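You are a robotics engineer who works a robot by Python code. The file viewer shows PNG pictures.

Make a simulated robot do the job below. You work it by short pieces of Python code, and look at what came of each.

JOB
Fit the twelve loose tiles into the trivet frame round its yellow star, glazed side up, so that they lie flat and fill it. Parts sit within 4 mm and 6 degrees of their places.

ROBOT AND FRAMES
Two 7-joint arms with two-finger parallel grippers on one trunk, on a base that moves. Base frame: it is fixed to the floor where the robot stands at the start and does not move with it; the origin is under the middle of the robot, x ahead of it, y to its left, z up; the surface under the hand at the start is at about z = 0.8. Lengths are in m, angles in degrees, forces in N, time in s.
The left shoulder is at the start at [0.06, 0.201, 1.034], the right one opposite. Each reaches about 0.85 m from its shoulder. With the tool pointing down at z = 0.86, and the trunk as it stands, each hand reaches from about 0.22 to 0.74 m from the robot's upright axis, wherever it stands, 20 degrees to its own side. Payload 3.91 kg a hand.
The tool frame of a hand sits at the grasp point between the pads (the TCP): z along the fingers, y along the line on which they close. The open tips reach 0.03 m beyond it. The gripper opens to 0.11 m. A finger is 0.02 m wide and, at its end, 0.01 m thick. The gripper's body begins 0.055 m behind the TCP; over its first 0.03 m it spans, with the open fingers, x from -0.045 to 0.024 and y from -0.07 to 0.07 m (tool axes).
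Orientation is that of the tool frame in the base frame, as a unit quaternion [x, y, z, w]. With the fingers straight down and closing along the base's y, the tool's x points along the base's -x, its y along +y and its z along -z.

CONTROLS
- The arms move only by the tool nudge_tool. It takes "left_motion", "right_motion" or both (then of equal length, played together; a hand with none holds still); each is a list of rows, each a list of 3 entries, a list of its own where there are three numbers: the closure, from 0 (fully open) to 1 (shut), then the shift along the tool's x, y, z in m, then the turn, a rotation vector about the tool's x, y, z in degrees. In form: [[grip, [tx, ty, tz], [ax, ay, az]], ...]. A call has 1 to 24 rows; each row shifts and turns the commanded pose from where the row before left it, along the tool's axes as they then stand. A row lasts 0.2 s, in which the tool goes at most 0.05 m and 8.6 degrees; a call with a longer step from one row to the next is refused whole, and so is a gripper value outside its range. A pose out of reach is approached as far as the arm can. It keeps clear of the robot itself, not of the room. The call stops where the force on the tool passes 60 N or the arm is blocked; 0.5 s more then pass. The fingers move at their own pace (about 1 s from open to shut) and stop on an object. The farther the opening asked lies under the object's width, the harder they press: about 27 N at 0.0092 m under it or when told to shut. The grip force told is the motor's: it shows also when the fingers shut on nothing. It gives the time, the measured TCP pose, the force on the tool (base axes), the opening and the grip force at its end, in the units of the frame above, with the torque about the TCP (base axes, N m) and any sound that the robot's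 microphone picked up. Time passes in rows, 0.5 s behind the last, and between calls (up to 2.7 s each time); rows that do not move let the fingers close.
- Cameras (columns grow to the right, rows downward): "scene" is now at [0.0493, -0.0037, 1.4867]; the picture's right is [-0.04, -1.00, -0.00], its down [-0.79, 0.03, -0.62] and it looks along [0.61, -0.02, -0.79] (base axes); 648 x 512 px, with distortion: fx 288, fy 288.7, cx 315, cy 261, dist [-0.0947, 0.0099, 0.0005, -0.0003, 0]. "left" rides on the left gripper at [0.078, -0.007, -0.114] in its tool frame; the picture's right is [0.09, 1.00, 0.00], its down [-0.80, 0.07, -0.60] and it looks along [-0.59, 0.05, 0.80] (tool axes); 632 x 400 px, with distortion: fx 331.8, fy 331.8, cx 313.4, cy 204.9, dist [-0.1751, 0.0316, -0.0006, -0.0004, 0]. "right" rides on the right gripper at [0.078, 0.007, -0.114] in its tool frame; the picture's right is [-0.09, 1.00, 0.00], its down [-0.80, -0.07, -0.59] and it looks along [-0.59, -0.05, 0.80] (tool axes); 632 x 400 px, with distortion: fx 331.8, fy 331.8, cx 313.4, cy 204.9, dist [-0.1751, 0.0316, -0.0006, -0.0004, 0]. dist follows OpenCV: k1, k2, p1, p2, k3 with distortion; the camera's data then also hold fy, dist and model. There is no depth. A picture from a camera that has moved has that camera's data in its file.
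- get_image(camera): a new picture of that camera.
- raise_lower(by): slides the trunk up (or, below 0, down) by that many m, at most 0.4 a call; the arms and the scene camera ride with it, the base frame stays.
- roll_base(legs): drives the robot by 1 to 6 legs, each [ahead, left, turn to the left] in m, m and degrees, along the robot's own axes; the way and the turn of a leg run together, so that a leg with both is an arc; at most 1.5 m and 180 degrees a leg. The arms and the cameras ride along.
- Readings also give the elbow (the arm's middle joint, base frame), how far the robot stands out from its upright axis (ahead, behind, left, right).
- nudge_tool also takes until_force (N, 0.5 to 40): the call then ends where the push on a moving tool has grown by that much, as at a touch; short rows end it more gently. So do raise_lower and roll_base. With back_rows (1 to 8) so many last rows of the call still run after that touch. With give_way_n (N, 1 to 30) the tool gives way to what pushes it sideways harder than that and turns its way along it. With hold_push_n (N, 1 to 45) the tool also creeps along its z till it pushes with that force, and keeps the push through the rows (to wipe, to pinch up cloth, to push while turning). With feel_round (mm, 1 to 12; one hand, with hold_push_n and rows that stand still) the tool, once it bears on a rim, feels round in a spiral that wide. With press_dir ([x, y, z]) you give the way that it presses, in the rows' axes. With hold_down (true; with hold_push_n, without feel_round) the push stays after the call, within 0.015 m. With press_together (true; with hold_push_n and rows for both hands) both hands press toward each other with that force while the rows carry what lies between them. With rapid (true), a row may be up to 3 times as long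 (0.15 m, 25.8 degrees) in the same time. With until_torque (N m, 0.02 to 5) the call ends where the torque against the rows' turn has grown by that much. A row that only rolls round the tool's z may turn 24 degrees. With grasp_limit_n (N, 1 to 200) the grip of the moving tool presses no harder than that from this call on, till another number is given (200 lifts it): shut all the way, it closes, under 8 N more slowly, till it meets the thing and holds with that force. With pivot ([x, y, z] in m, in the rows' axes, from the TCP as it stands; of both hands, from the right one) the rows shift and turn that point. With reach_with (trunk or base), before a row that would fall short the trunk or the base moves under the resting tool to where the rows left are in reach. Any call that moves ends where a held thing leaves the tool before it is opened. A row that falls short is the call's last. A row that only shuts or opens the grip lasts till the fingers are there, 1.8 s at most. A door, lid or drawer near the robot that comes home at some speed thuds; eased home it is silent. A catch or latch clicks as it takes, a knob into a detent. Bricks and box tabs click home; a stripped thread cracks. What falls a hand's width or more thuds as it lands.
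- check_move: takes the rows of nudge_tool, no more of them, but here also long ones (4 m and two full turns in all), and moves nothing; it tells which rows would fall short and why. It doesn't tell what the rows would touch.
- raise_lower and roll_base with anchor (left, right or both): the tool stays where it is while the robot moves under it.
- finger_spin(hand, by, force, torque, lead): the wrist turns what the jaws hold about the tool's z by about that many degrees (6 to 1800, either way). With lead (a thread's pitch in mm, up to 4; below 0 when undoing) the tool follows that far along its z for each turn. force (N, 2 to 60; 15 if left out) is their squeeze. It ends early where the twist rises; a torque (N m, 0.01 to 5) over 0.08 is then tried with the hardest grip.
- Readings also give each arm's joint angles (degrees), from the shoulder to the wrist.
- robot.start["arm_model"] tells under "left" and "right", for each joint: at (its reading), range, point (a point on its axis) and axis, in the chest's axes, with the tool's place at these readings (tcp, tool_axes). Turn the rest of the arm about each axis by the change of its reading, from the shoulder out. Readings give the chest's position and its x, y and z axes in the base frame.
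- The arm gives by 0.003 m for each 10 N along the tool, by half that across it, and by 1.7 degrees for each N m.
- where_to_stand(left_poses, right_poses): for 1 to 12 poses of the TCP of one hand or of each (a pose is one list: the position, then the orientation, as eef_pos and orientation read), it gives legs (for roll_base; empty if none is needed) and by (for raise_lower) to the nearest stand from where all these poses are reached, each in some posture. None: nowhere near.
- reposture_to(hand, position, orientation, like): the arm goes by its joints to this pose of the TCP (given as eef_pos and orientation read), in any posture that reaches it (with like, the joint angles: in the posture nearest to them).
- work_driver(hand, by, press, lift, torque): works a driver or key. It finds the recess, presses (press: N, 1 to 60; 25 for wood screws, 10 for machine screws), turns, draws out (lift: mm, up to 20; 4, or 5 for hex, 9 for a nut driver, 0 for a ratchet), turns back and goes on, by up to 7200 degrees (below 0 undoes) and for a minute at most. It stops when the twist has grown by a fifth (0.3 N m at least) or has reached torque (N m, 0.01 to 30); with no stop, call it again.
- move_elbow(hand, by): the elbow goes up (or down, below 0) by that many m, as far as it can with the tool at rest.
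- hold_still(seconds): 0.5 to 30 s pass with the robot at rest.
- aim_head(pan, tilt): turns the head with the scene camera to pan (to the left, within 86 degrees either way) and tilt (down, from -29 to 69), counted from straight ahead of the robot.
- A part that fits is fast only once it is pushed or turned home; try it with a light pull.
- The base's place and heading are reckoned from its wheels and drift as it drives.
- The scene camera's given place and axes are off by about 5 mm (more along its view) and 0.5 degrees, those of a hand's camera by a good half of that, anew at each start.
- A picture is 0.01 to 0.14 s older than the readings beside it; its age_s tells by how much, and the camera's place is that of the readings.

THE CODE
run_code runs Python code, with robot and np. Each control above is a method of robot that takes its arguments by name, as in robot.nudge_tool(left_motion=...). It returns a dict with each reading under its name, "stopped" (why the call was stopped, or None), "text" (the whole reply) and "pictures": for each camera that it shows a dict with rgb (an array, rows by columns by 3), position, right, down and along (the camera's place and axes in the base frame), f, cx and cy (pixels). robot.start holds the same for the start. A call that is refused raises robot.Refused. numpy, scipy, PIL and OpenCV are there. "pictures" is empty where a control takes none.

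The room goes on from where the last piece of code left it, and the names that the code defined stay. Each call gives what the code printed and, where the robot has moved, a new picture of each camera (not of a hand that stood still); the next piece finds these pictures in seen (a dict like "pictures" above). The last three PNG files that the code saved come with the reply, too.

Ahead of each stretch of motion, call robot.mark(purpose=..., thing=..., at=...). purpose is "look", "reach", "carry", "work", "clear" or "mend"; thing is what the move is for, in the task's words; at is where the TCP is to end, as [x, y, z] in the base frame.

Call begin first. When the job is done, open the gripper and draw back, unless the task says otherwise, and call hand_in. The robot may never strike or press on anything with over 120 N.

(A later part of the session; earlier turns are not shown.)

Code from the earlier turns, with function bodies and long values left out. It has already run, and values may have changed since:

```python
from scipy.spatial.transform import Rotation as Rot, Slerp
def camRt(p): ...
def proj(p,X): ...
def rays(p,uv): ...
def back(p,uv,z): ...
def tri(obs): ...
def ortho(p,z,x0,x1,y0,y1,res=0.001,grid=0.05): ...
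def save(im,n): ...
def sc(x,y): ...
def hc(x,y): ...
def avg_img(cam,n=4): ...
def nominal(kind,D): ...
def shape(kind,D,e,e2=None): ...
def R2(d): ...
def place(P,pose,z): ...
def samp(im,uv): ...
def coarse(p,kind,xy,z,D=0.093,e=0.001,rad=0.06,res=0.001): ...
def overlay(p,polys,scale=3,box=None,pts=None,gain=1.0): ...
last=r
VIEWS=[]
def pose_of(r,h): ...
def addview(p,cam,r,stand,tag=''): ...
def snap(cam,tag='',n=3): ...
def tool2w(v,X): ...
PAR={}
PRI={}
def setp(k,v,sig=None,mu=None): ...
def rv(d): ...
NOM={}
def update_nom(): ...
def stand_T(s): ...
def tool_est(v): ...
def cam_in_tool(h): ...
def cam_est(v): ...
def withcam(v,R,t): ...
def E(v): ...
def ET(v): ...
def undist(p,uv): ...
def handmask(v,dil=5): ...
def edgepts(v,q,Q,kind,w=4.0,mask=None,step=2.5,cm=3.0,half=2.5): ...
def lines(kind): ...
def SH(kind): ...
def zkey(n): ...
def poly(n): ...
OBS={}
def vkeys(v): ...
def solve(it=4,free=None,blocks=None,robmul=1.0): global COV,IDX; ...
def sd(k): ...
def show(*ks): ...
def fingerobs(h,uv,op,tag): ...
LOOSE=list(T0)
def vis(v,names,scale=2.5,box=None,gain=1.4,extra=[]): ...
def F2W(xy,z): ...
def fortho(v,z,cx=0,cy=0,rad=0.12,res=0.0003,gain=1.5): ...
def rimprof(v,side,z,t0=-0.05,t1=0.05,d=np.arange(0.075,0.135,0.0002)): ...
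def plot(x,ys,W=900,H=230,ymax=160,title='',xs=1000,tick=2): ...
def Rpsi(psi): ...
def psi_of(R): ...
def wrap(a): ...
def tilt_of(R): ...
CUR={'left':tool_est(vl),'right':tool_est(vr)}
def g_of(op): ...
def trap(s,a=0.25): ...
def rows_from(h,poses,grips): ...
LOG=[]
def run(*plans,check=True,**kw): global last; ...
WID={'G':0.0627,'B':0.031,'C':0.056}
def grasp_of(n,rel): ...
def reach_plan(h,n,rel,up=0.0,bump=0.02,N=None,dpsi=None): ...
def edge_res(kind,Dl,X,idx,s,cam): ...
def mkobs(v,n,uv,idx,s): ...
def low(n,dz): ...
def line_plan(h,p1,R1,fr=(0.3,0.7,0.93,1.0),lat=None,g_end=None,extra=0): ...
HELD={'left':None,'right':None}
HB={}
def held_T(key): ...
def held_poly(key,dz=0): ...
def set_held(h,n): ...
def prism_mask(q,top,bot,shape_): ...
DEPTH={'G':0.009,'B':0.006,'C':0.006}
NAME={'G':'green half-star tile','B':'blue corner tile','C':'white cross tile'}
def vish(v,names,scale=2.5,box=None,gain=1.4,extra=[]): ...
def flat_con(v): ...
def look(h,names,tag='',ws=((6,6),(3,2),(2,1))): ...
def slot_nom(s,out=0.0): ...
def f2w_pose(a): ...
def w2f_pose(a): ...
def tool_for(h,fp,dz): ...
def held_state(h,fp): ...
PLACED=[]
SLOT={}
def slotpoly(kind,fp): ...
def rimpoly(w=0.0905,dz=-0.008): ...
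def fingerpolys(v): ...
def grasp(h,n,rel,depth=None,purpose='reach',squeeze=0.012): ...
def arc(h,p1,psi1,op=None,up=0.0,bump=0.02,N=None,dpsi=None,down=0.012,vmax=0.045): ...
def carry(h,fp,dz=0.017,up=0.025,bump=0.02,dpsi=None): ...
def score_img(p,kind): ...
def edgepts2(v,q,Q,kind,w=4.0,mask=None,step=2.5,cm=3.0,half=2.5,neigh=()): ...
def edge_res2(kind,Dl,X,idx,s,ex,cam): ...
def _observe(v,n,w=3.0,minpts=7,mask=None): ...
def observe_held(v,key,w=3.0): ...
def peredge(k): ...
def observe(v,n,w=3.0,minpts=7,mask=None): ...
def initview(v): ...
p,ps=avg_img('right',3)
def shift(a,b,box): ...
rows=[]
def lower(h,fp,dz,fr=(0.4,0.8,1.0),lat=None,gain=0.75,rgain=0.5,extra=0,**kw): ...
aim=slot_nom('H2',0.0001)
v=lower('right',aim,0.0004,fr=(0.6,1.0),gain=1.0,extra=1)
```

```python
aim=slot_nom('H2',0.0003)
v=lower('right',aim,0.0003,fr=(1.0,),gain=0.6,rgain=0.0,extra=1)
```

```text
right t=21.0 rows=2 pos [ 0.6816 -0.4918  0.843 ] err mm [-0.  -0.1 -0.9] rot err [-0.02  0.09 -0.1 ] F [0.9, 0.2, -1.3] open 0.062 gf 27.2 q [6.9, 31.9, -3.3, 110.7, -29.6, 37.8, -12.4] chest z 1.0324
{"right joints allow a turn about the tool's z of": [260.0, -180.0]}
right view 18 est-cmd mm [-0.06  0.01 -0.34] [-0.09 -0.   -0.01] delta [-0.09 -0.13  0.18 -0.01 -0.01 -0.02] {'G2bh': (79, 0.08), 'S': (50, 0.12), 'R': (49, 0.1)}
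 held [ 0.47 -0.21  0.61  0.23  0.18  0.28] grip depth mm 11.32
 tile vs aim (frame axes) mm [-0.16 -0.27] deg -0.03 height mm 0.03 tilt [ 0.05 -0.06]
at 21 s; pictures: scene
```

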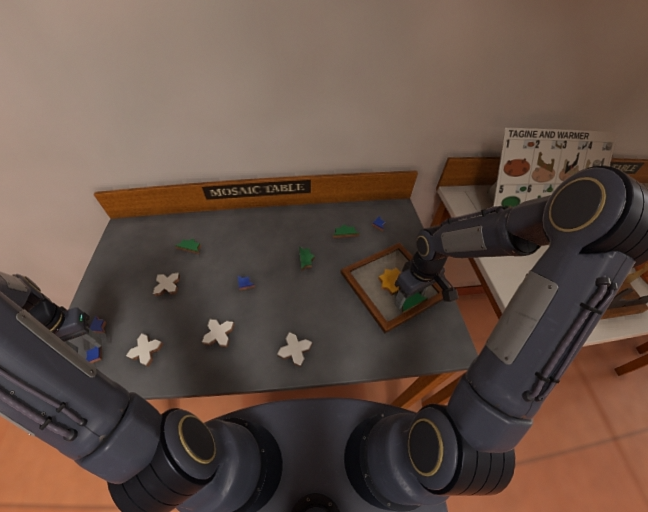

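```python
def grasp_of(n,rel):
    po=PAR[n]; k=n[0]
    g={'G':(0,0.0248),'C':(0,0),'B':(0.0159,0.0248) if rel%180==90 else (0.0248,0.0159)}[k]
    return po[:2]+R2(po[2])@np.array(g), wrap(po[2]+rel)
def report():
    for n in PLACED:
        a=w2f_pose(PAR[n]); s=slot_nom(SLOT[n]); c={'G':(0,.02),'B':(.018,.018),'C':(0,0)}[n[0]]
        da=wrap(a[2]-s[2]) if n[0]!='C' else (a[2]+45)%90-45
        print(' ',n,SLOT[n],'off mm',((a[:2]+R2(a[2])@c-s[:2]-R2(s[2])@c)*1000).round(2),'deg',round(da,2))
def release(h,slot,op=None):
    key=HELD[h]; tp,tR=CUR[h]; p,R=held_T(key); W=tR@R; X=tp+tR@p
    robot.mark(purpose='clear',thing=NAME[key[0]],at=[float(x) for x in tp+[0,0,0.03]])
    g=g_of(op or WID[key[0]]+0.010)
    run(dict(h=h,rows=[[g,[0,0,0],[0,0,0]]],end=CUR[h],g=g),check=False)
    n=key[:2]+'p'; setp(n,[X[0],X[1],np.degrees(np.arctan2(W[1,0],W[0,0]))],[.002,.002,3]); PLACED.append(n); SLOT[n]=slot; HELD[h]=None
    v=look(h,['S','R']+PLACED,'released',ws=((4,4),(3,2),(2,1))); report(); return v
def reach(h,n,rel,up=0.028,bump=0.02,dpsi=None):
    pl=reach_plan(h,n,rel,up=up,bump=bump,dpsi=dpsi)
    robot.mark(purpose='reach',thing=NAME[n[0]],at=[float(x) for x in pl['end'][0]-[0,0,0.03]])
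    r=run(pl); assert not r['stopped']
    return look(h,LOOSE,'hover '+n)
DEPTH['G']=0.0118
v=release('right','H2')
save(vish(v,['S']+PLACED,3.5,(90,40,550,270),gain=1.7),'a.png')
vh=reach('right','G3',-90)
save(vish(vh,LOOSE,2),'b.png')
```

```text
right t=21.8 rows=1 pos [ 0.6825 -0.491   0.844 ] err mm [0.9 0.7 0.5] rot err [ 0.07  0.09 -0.09] F [-0.2, -0.5, -0.8] open 0.0728 gf 0.1 q [6.9, 32.0, -3.3, 110.5, -29.5, 37.9, -12.4] chest z 1.0324
{'left_mean force': [0.08, -0.15, -0.28], 'right_mean force': [-0.36, -0.14, -0.43], "right joints allow a turn about the tool's z of": [260.0, -180.0]}
right view 19 est-cmd mm [ 0.69  0.07 -0.  ] [-0.06  0.06 -0.02] delta [-0.06 -0.57 -0.21 -0.02 -0.01 -0.  ] {'S': (52, 0.11), 'R': (43, 0.16), 'G2p': (90, 0.09)}
  G2p H2 off mm [-1.28  0.32] deg -0.06
right t=25.0 rows=14 pos [ 0.7584 -0.1893  0.865 ] err mm [-3.7  2.1  0.4] rot err [ 0.09 -0.07  0.51] F [-0.1, 0.3, -0.5] open 0.08 gf 0.0 q [-12.6, 64.9, 16.9, 61.5, -37.2, 67.2, -55.0] chest z 1.0335
{"right joints allow a turn about the tool's z of": [270.0, -120.0]}
right view 20 est-cmd mm [-1.38  1.17  0.41] [ 0.25 -0.07  0.39] delta [ 1.8  -0.81 -0.21  0.   -0.01 -0.01] {'G3': (101, 0.14)}
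at 25 s; pictures: scene, right, a.png, b.png
```

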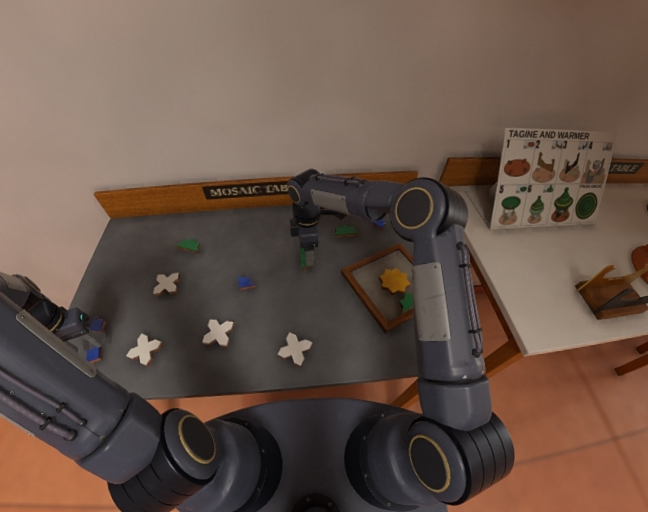

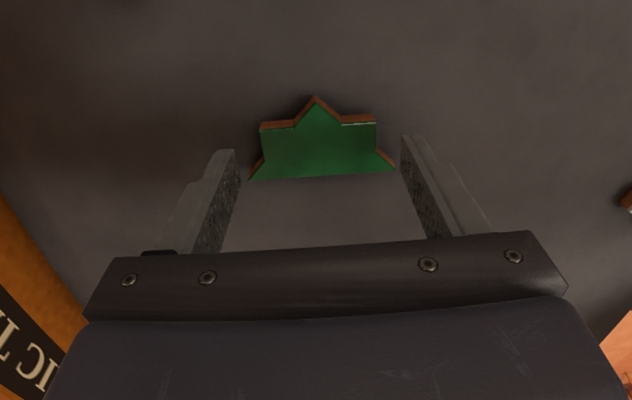

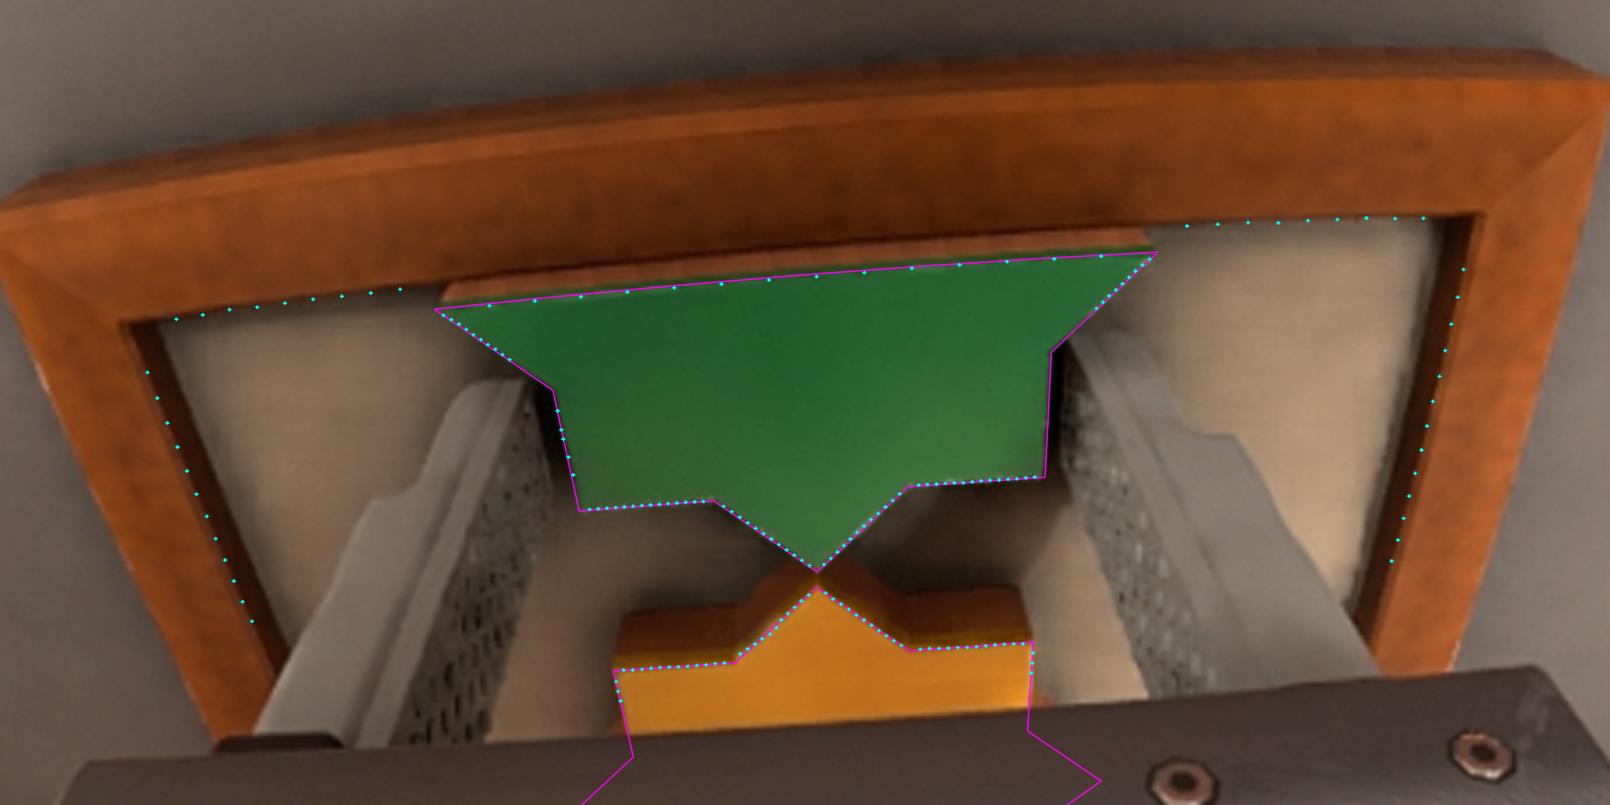

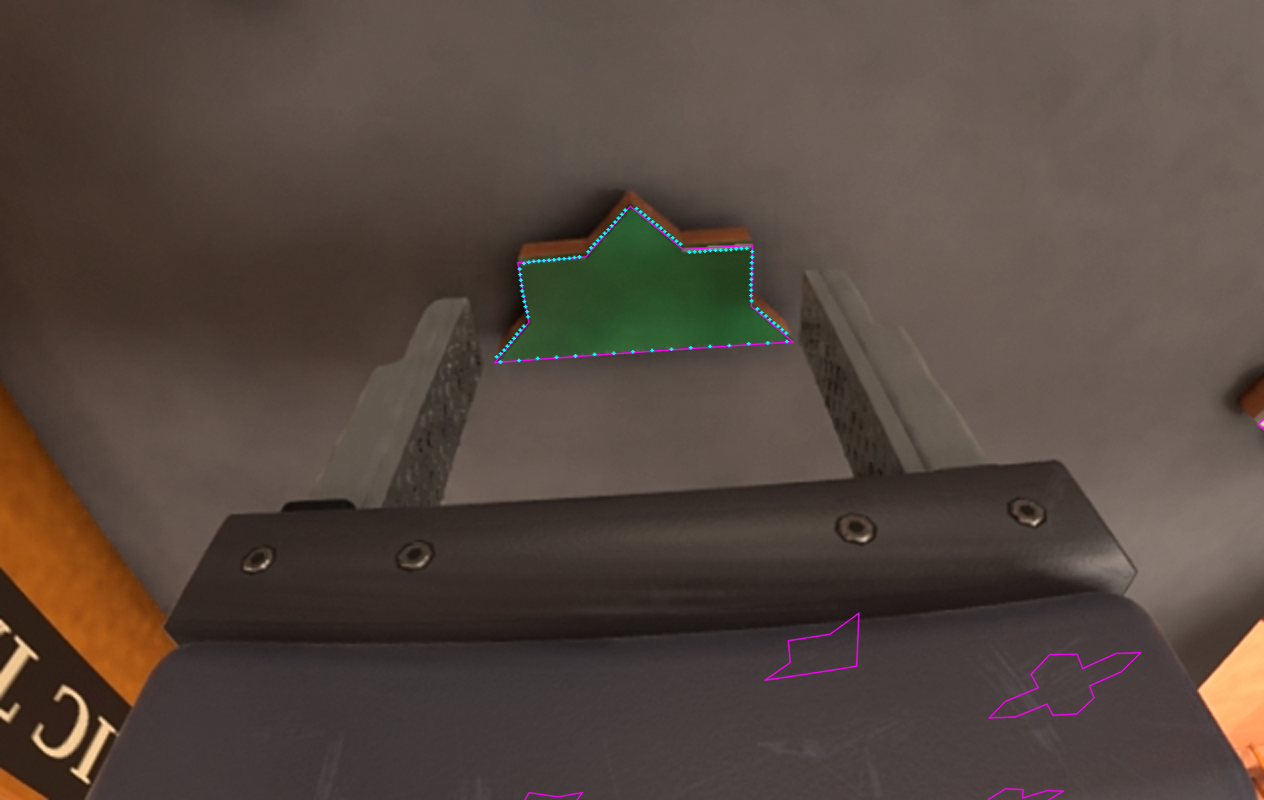

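```python
def initview(v):
    if 'v%d'%v['id'] not in PAR: setp('v%d'%v['id'],np.zeros(6),[.0009,.0009,.0006]+[.08]*3)
for x in VIEWS: PRI['v%d'%x['id']][1][:]=[.0009,.0009,.0006]+[.08]*3
solve(2); CUR['right']=tool_est(vh); show('heright','zt','zs','rim')
def carry(h,fp,dz=0.017,up=0.025,bump=0.02,dpsi=None):
    p1,R1=tool_for(h,fp,dz); robot.mark(purpose='carry',thing=NAME[HELD[h][0]],at=[float(x) for x in tool_for(h,fp,0.006 if HELD[h][0]=='C' else 0)[0]])
    pl=arc(h,p1,psi_of(R1),None,up=up,bump=bump,dpsi=dpsi,vmax=0.042)
    if len(pl['rows'])>24: pl=arc(h,p1,psi_of(R1),None,up=up,bump=bump,dpsi=dpsi,vmax=0.049)
    r=run(pl)
    assert not r['stopped']
    v=look(h,['S','R']+PLACED,'over slot'); v['state']=held_state(h,fp); return v
v=grasp('right','G3',-90)
aim=slot_nom('H0',0.0003)
v=carry('right',aim)
save(vish(v,['S']+PLACED,2.5,extra=[rimpoly(PAR['rim'][0],-PAR['rim'][1])],gain=1.7),'a.png')
```

```text
heright [-0.00267 -0.00076  0.00139  0.21709  0.01226  0.0025 ] +- [0.00017 0.00031 0.00044 0.04209 0.04496 0.0451 ]
zt [0.81251] +- [0.00053]
zs [0.82467] +- [0.00054]
rim [0.09045 0.0091 ] +- [0.00007 0.00006]
right t=26.9 rows=5 pos [ 0.7601 -0.1916  0.831 ] err mm [-1.8 -0.5  0.5] rot err [-0.32 -0.06 -0.1 ] F [0.2, 0.6, 0.6] open 0.0619 gf 26.7 q [-12.0, 68.1, 15.6, 61.5, -38.0, 64.2, -54.4] chest z 1.0335
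{"right joints allow a turn about the tool's z of": [260.0, -130.0]}
right view 21 est-cmd mm [-1.    0.24  0.76] [-0.3   0.01 -0.05] delta [0. 0. 0. 0. 0. 0.] {'G3h': (50, 0.07)}
 held [-0.32 -0.09 -0.01  0.26  0.45 -0.02] grip depth mm 11.81
right t=30.2 rows=14 pos [ 0.7764 -0.404   0.8602] err mm [-1.4 -0.4 -0.3] rot err [-0.07 -0.15  0.05] F [0.2, 0.1, -1.3] open 0.0619 gf 27.1 q [1.2, 45.4, 1.9, 85.0, -27.3, 52.8, -8.6] chest z 1.0333
{"right joints allow a turn about the tool's z of": [240.0, -180.0]}
right view 22 est-cmd mm [-0.58 -0.48 -0.42] [-0.04 -0.07  0.04] delta [ 0.66 -1.08  0.3   0.01  0.03 -0.08] {'G3h': (61, 0.07), 'S': (131, 0.08), 'R': (51, 0.24)}
 held [-0.7  -0.15  0.65  0.14 -0.22 -0.14] grip depth mm 11.09
 tile vs aim (frame axes) mm [-0.77 -0.14] deg -0.03 height mm 16.77 tilt [-0.32 -0.01]
at 30 s; pictures: scene, right, a.png
```

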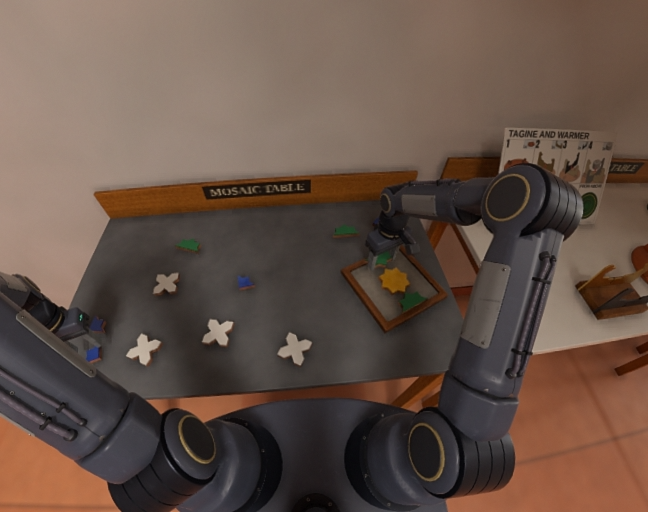

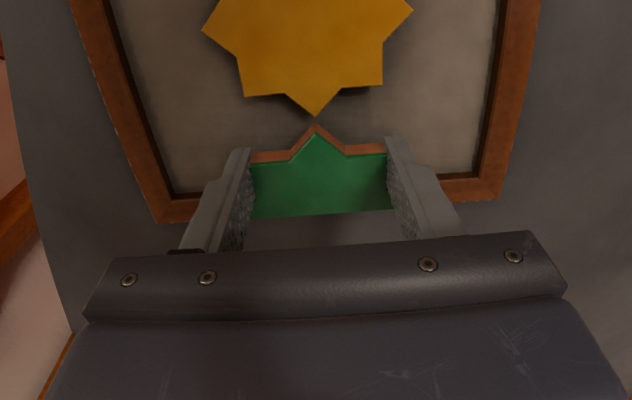

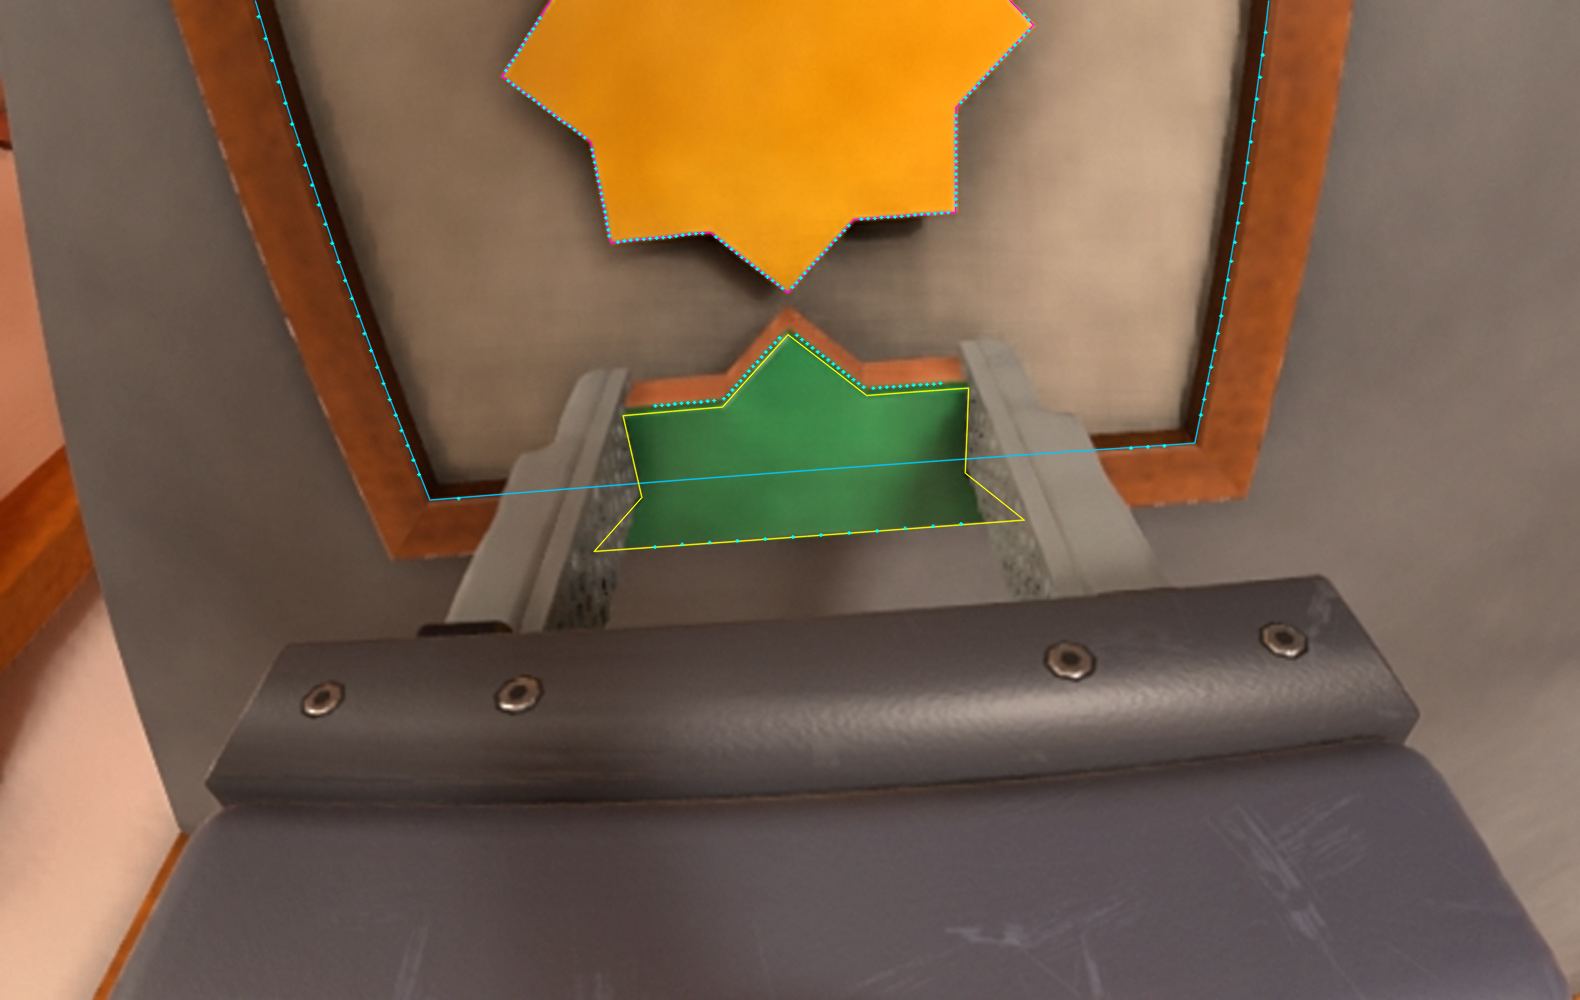

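```python
_oh=observe_held
def observe_held(v,key,w=3.0): return _oh(v,key,3 if w==4 else w)
def seat(h,fp,tol=0.00035,first=0.0028):
    v=lower(h,fp,first,fr=(0.35,0.75,1.0),gain=0.65,extra=1)
    d,a,z=v['state']
    assert abs(z-first)<0.0015 and np.linalg.norm(last[h+'_wrist_force'])<4
    v=lower(h,fp,0.0004,fr=(0.6,1.0),gain=0.65,extra=1)
    for i in range(2):
        d,a,z=v['state']
        if np.abs(d).max()<tol and abs(a)<0.4 and z<0.0009: break
        v=lower(h,fp,0.0003,fr=(1.0,),gain=0.65,rgain=0.0,extra=1)
    return v
v=seat('right',aim)
save(vish(v,['S']+PLACED,2.5,extra=[rimpoly(PAR['rim'][0],-PAR['rim'][1])],gain=1.7),'a.png')
```

```text
right t=31.3 rows=4 pos [ 0.7778 -0.4036  0.8456] err mm [ 0.3  0.1 -0.5] rot err [-0.02 -0.24 -0.01] F [0.5, 0.1, -0.7] open 0.0619 gf 26.9 q [1.5, 47.0, 1.5, 85.0, -27.6, 51.1, -8.4] chest z 1.0333
{"right joints allow a turn about the tool's z of": [240.0, -180.0]}
right view 23 est-cmd mm [ 0.58  0.33 -0.4 ] [ 0.01 -0.16 -0.01] delta [ 0.49  0.24  0.04 -0.    0.02  0.02] {'G3h': (61, 0.11), 'S': (133, 0.07), 'R': (51, 0.15)}
 held [-0.66 -0.17  0.53  0.14 -0.18 -0.05] grip depth mm 11.22
 tile vs aim (frame axes) mm [ 0.38 -0.22] deg -0.11 height mm 2.61 tilt [-0.3   0.02]
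right t=32.0 rows=3 pos [ 0.7761 -0.4026  0.8442] err mm [-1.8  0.8  0.7] rot err [-0.04 -0.23 -0.06] F [1.0, 0.6, -0.5] open 0.0619 gf 27.1 q [1.5, 47.2, 1.4, 85.0, -27.7, 50.8, -8.3] chest z 1.0333
{"right joints allow a turn about the tool's z of": [240.0, -180.0]}
right view 24 est-cmd mm [-0.16  0.04  0.05] [-0.03 -0.16 -0.04] delta [ 1.03 -0.73 -0.28  0.02  0.02 -0.  ] {'G3h': (61, 0.1), 'S': (132, 0.06), 'R': (50, 0.1)}
 held [-0.64 -0.18  0.48  0.15 -0.15 -0.03] grip depth mm 11.28
 tile vs aim (frame axes) mm [ 0.08 -0.12] deg -0.11 height mm 0.49 tilt [-0.3   0.06]
at 32 s; pictures: scene, right, a.png
```

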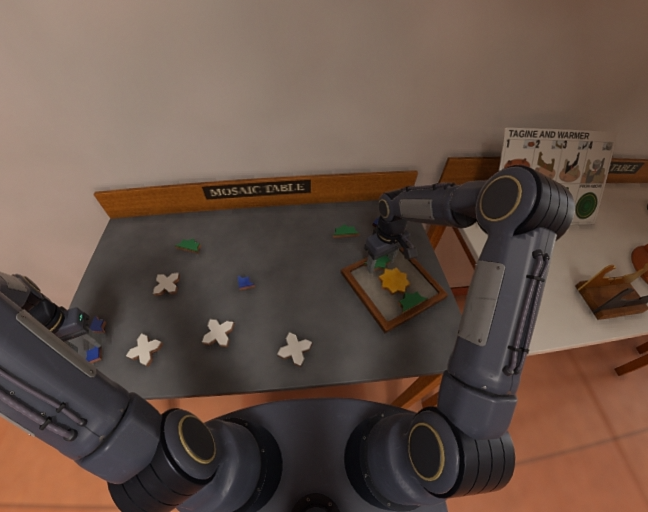

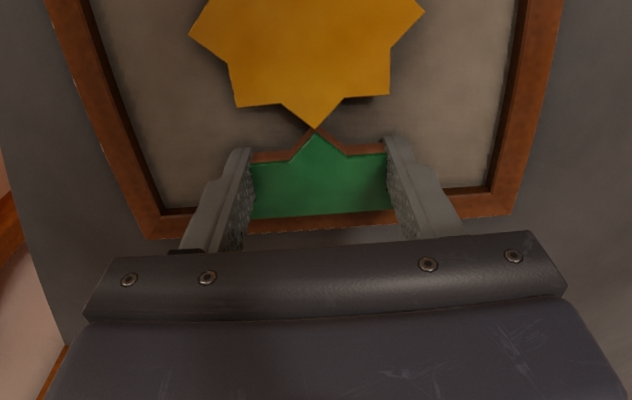

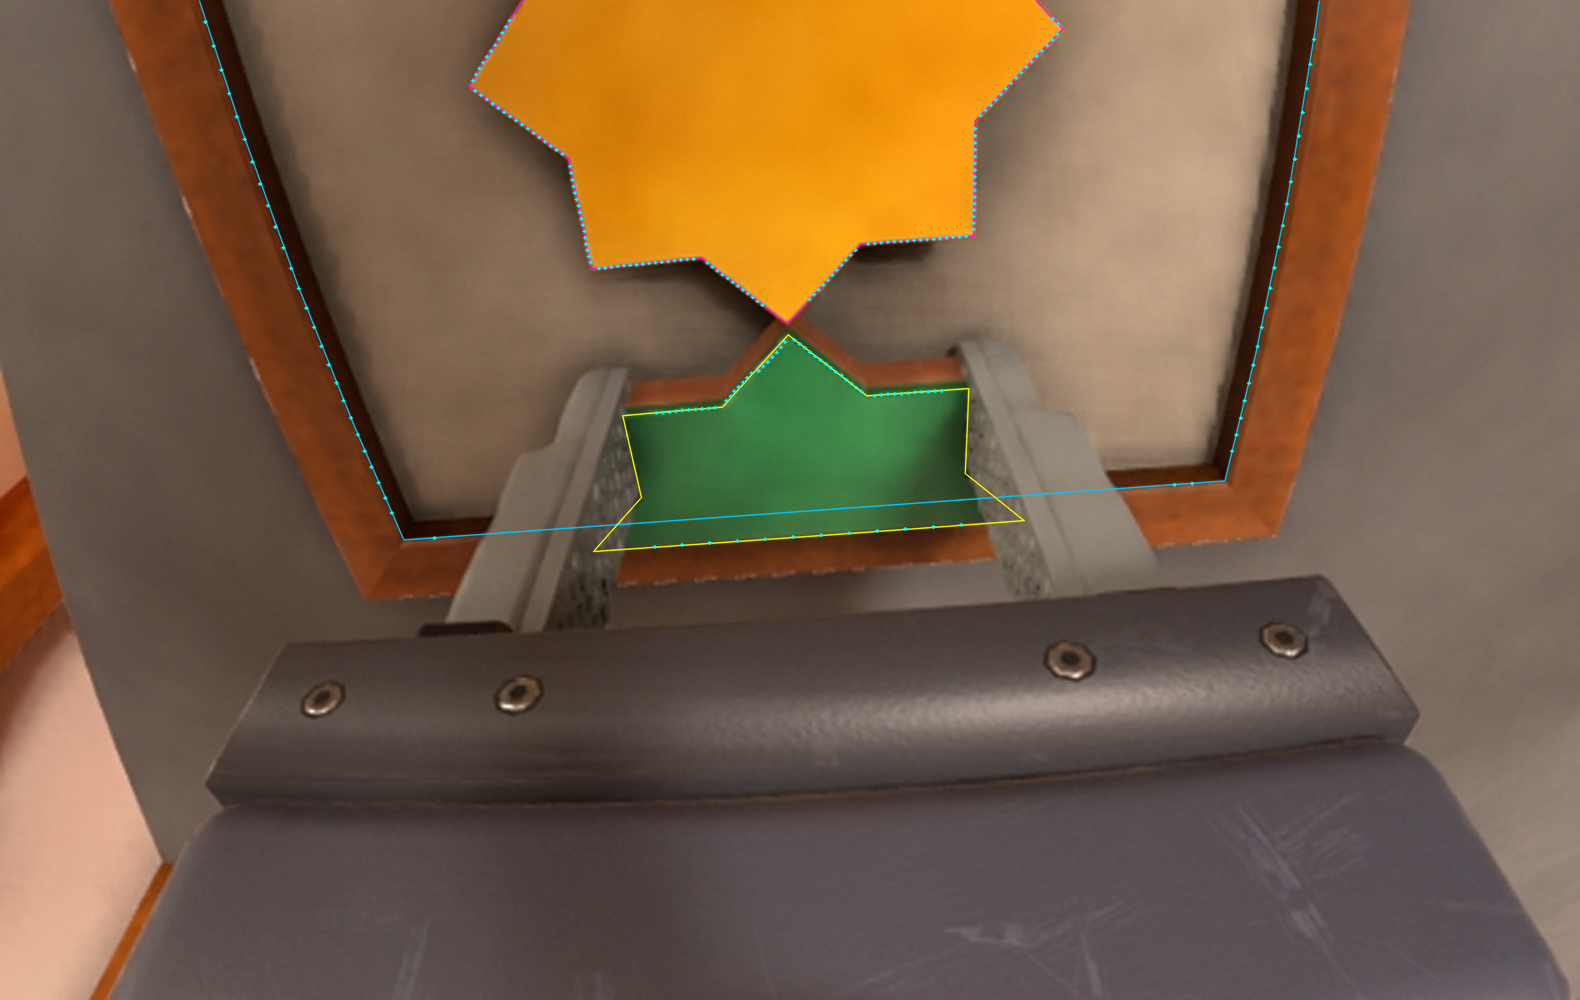

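```python
def release(h,slot,op=None):
    key=HELD[h]; tp,tR=CUR[h]; p,R=held_T(key); W=tR@R; X=tp+tR@p
    robot.mark(purpose='clear',thing=NAME[key[0]],at=[float(x) for x in tp+[0,0,0.03]])
    w0=last[h+'_opening']; g=g_of(op or w0+0.010)
    run(dict(h=h,rows=[[g_of(w0-0.001),[0,0,0],[0,0,0]],[g,[0,0,0],[0,0,0]]],end=CUR[h],g=g),check=False)
    n=key[:-1]+'p'; setp(n,[X[0],X[1],np.degrees(np.arctan2(W[1,0],W[0,0]))],[.002,.002,3]); PLACED.append(n); SLOT[n]=slot; HELD[h]=None
    v=look(h,['S','R']+PLACED,'released',ws=((4,4),(3,2),(2,1))); report(); return v
v=release('right','H0')
save(vish(v,['S']+PLACED,3.5,(90,40,550,270),gain=1.7),'a.png')
show('B3','G1','B1','B2')
```

```text
right t=33.0 rows=2 pos [ 0.7759 -0.4031  0.8447] err mm [-1.8  0.3  1.1] rot err [ 0.33  0.31 -0.02] F [-0.7, 0.1, -0.2] open 0.0719 gf 0.0 q [1.9, 47.1, 1.7, 85.0, -27.4, 50.9, -8.7] chest z 1.0333
{'left_mean force': [0.11, 0.02, 0.0], 'right_mean force': [-0.19, 0.15, -0.31], "right joints allow a turn about the tool's z of": [240.0, -180.0]}
right view 25 est-cmd mm [-0.28 -0.45  0.52] [ 0.39  0.18 -0.02] delta [ 1.05 -0.36 -0.38  0.03 -0.05 -0.02] {'S': (141, 0.06), 'R': (49, 0.07), 'G3p': (88, 0.16)}
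  G2p H2 off mm [-1.35  0.33] deg -0.07
  G3p H0 off mm [-0.04 -0.61] deg -0.06
B3 [  0.60706  -0.03179 298.20173] +- [0.00036 0.00036 0.31375]
G1 [  0.69943   0.18646 267.83161] +- [0.00055 0.00047 0.33648]
B1 [  0.38148   0.31057 282.57889] +- [0.00058 0.0005  0.21586]
B2 [ 0.32751  0.23194 38.26819] +- [0.00053 0.00049 0.11337]
at 33 s; pictures: scene, right, a.png
```

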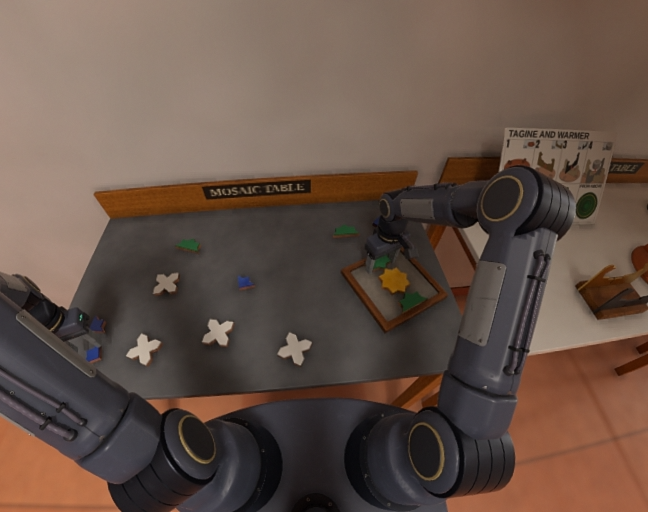

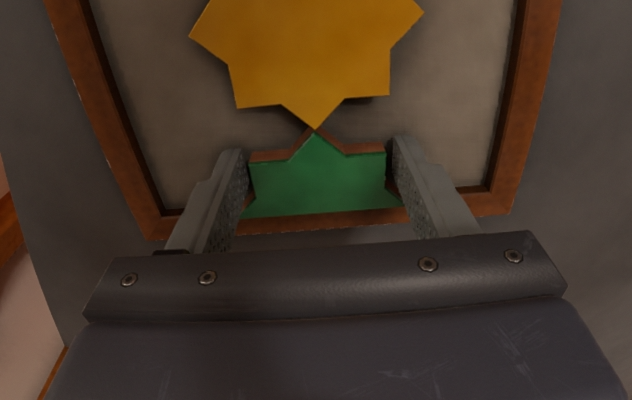

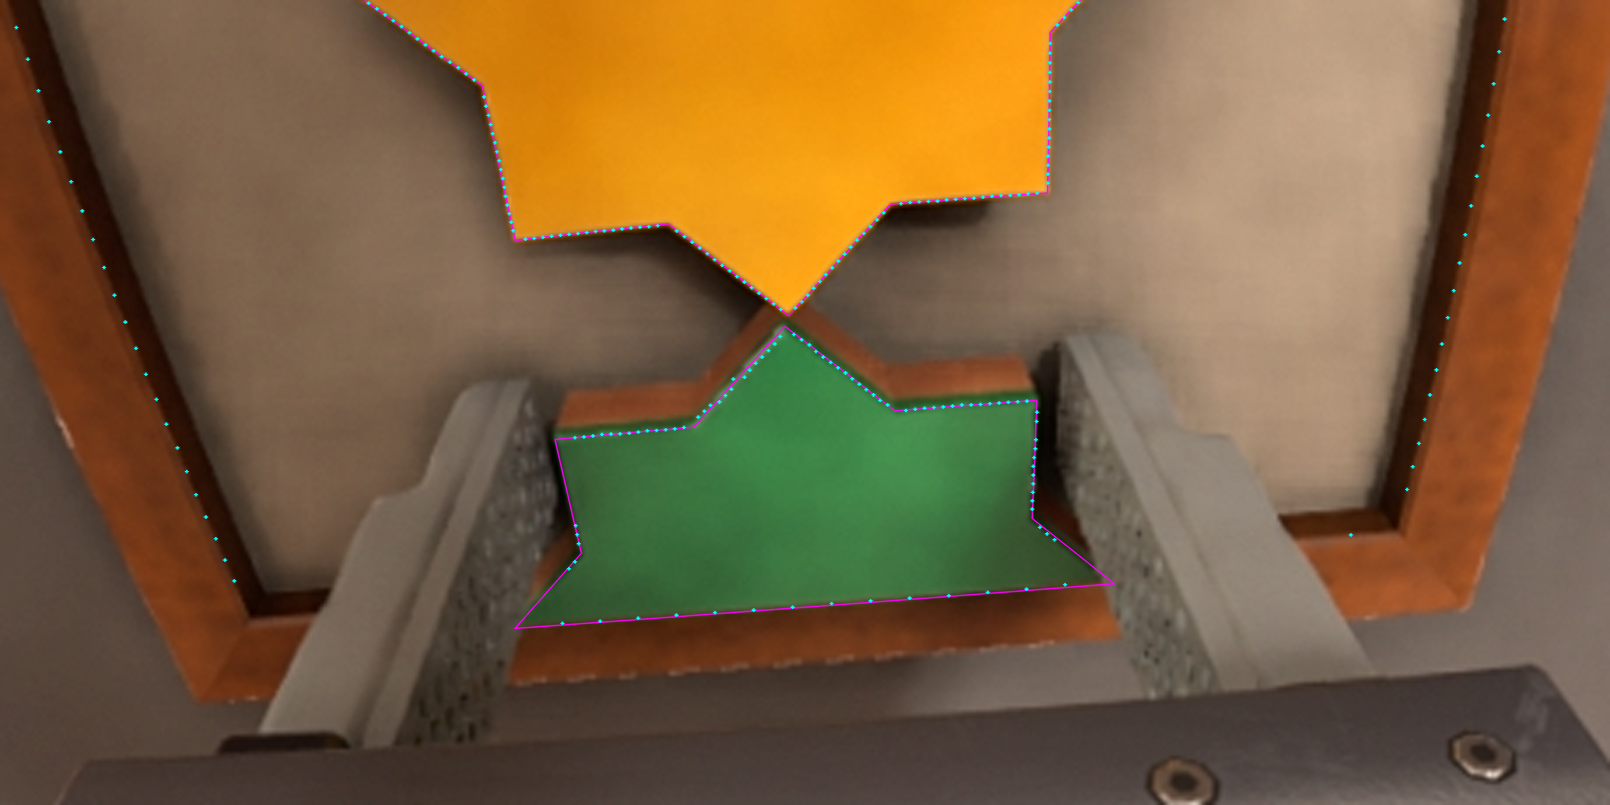

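```python
def release(h,slot,op=None):
    key=HELD[h]; tp,tR=CUR[h]; p,R=held_T(key); W=tR@R; X=tp+tR@p
    robot.mark(purpose='clear',thing=NAME[key[0]],at=[float(x) for x in tp+[0,0,0.03]])
    w0=last[h+'_opening']; g=g_of(op or w0+0.011)
    run(dict(h=h,rows=[[g,[0,0,0],[0,0,0]]],end=CUR[h],g=g),check=False)
    n=key[:-1]+'p'; setp(n,[X[0],X[1],np.degrees(np.arctan2(W[1,0],W[0,0]))],[.002,.002,3]); PLACED.append(n); SLOT[n]=slot; HELD[h]=None
    v=look(h,['S','R']+PLACED,'released',ws=((4,4),(3,2),(2,1))); report(); return v
DEPTH['B']=0.0106
vh=reach('right','B3',90)
xy,psi=grasp_of('B3',90); print('offset at hover',((CUR['right'][0][:2]-xy)*1000).round(1),psi_of(CUR['right'][1])-psi)
assert len(OBS[(vh['id'],'B3')]['uv'])>40
vg=grasp('right','B3',90)
save(np.vstack([vish(vh,['B3'],4,(170,70,470,250)),vish(vg,[],4,(170,70,470,250))]),'a.png')
```

```text
right t=36.6 rows=16 pos [ 0.6352 -0.0324  0.8629] err mm [-1.2  1.7 -1.6] rot err [-0.08  0.33  0.04] F [0.3, 0.3, -0.3] open 0.0476 gf 0.1 q [-38.7, 75.8, 2.2, 49.4, -18.6, 69.2, 36.5] chest z 1.0329
{"right joints allow a turn about the tool's z of": [150.0, -220.0]}
right view 26 est-cmd mm [-0.29  1.76 -1.11] [-0.22  0.19 -0.01] delta [ 0.2   0.13 -0.21 -0.07 -0.02 -0.04] {'B3': (76, 0.08), 'C2': (49, 0.13)}
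offset at hover [-0.3  1.8] 0.04174413012314204
right t=38.4 rows=5 pos [ 0.6368 -0.0343  0.8315] err mm [ 0.4 -0.2 -0.2] rot err [-0.17 -0.28  0.09] F [-0.4, -0.1, -0.3] open 0.0302 gf 26.5 q [-38.1, 78.1, 1.5, 50.7, -19.1, 65.2, 36.8] chest z 1.0329
{"right joints allow a turn about the tool's z of": [150.0, -220.0]}
right view 27 est-cmd mm [ 0.39 -0.29 -0.18] [-0.14 -0.21  0.04] delta [0. 0. 0. 0. 0. 0.] {'B3h': (51, 0.06)}
 held [-0.21 -0.29  0.29  0.18  0.07  0.19] grip depth mm 10.28
at 38 s; pictures: scene, right, a.png
```

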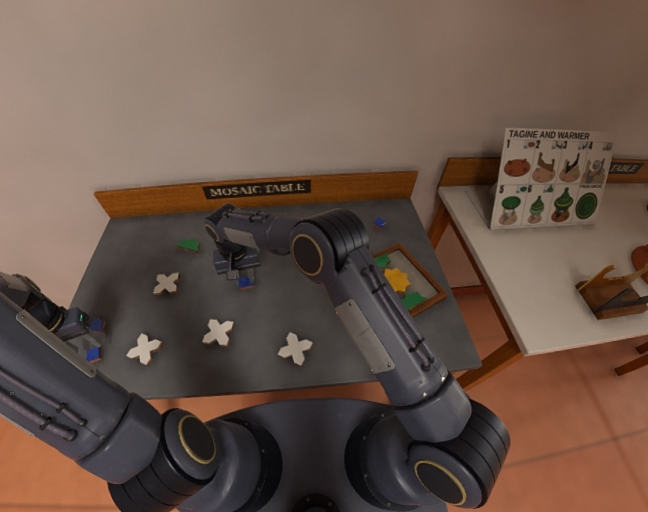

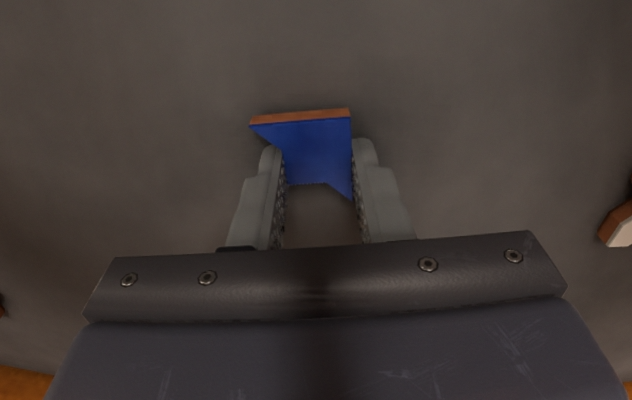

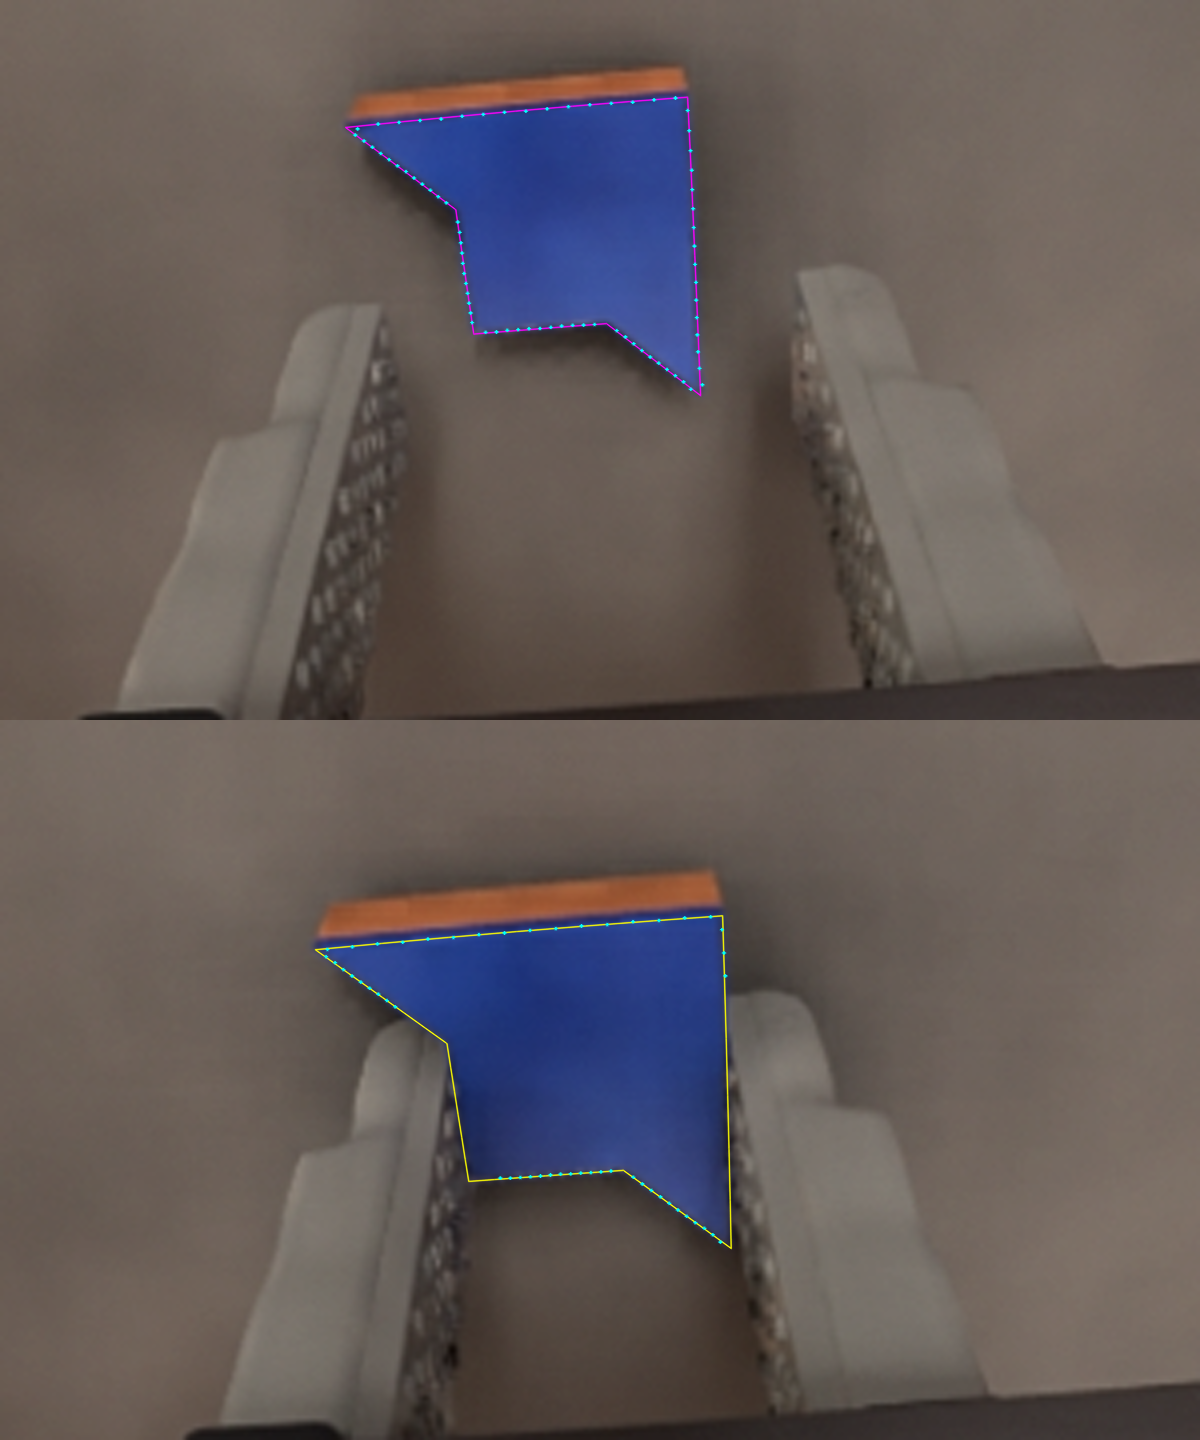

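```python
aim=slot_nom('Q2',0.0004)
v=carry('right',aim)
def rimp(): return rimpoly(PAR['rim'][0],-PAR['rim'][1])
save(vish(v,['S']+PLACED,2.5,extra=[rimp()],gain=1.7),'a.png'); report()
```

```text
right t=42.9 rows=21 pos [ 0.7191 -0.5475  0.8584] err mm [ 0.1 -1.2 -2.5] rot err [ 0.1  -0.05  0.08] F [-0.3, 0.2, -0.5] open 0.0298 gf 26.9 q [30.2, 31.8, 17.6, 102.7, -39.4, 48.1, -104.4] chest z 1.0332
{"right joints allow a turn about the tool's z of": [360.0, -80.0]}
right view 28 est-cmd mm [ 1.5  -3.24 -1.7 ] [ 0.21 -0.04 -0.  ] delta [ 1.68 -1.89  0.48  0.   -0.02 -0.05] {'B3h': (50, 0.08), 'S': (35, 0.11), 'R': (36, 0.13), 'G2p': (29, 0.13), 'G3p': (29, 0.05)}
 held [-0.1  -0.27  0.15 -0.21  0.13  0.13] grip depth mm 10.45
 tile vs aim (frame axes) mm [-0.98 -3.63] deg -0.06 height mm 15.24 tilt [0.03 0.03]
  G2p H2 off mm [-1.3   0.31] deg -0.04
  G3p H0 off mm [-0.05 -0.62] deg -0.07
at 43 s; pictures: scene, right, a.png
```

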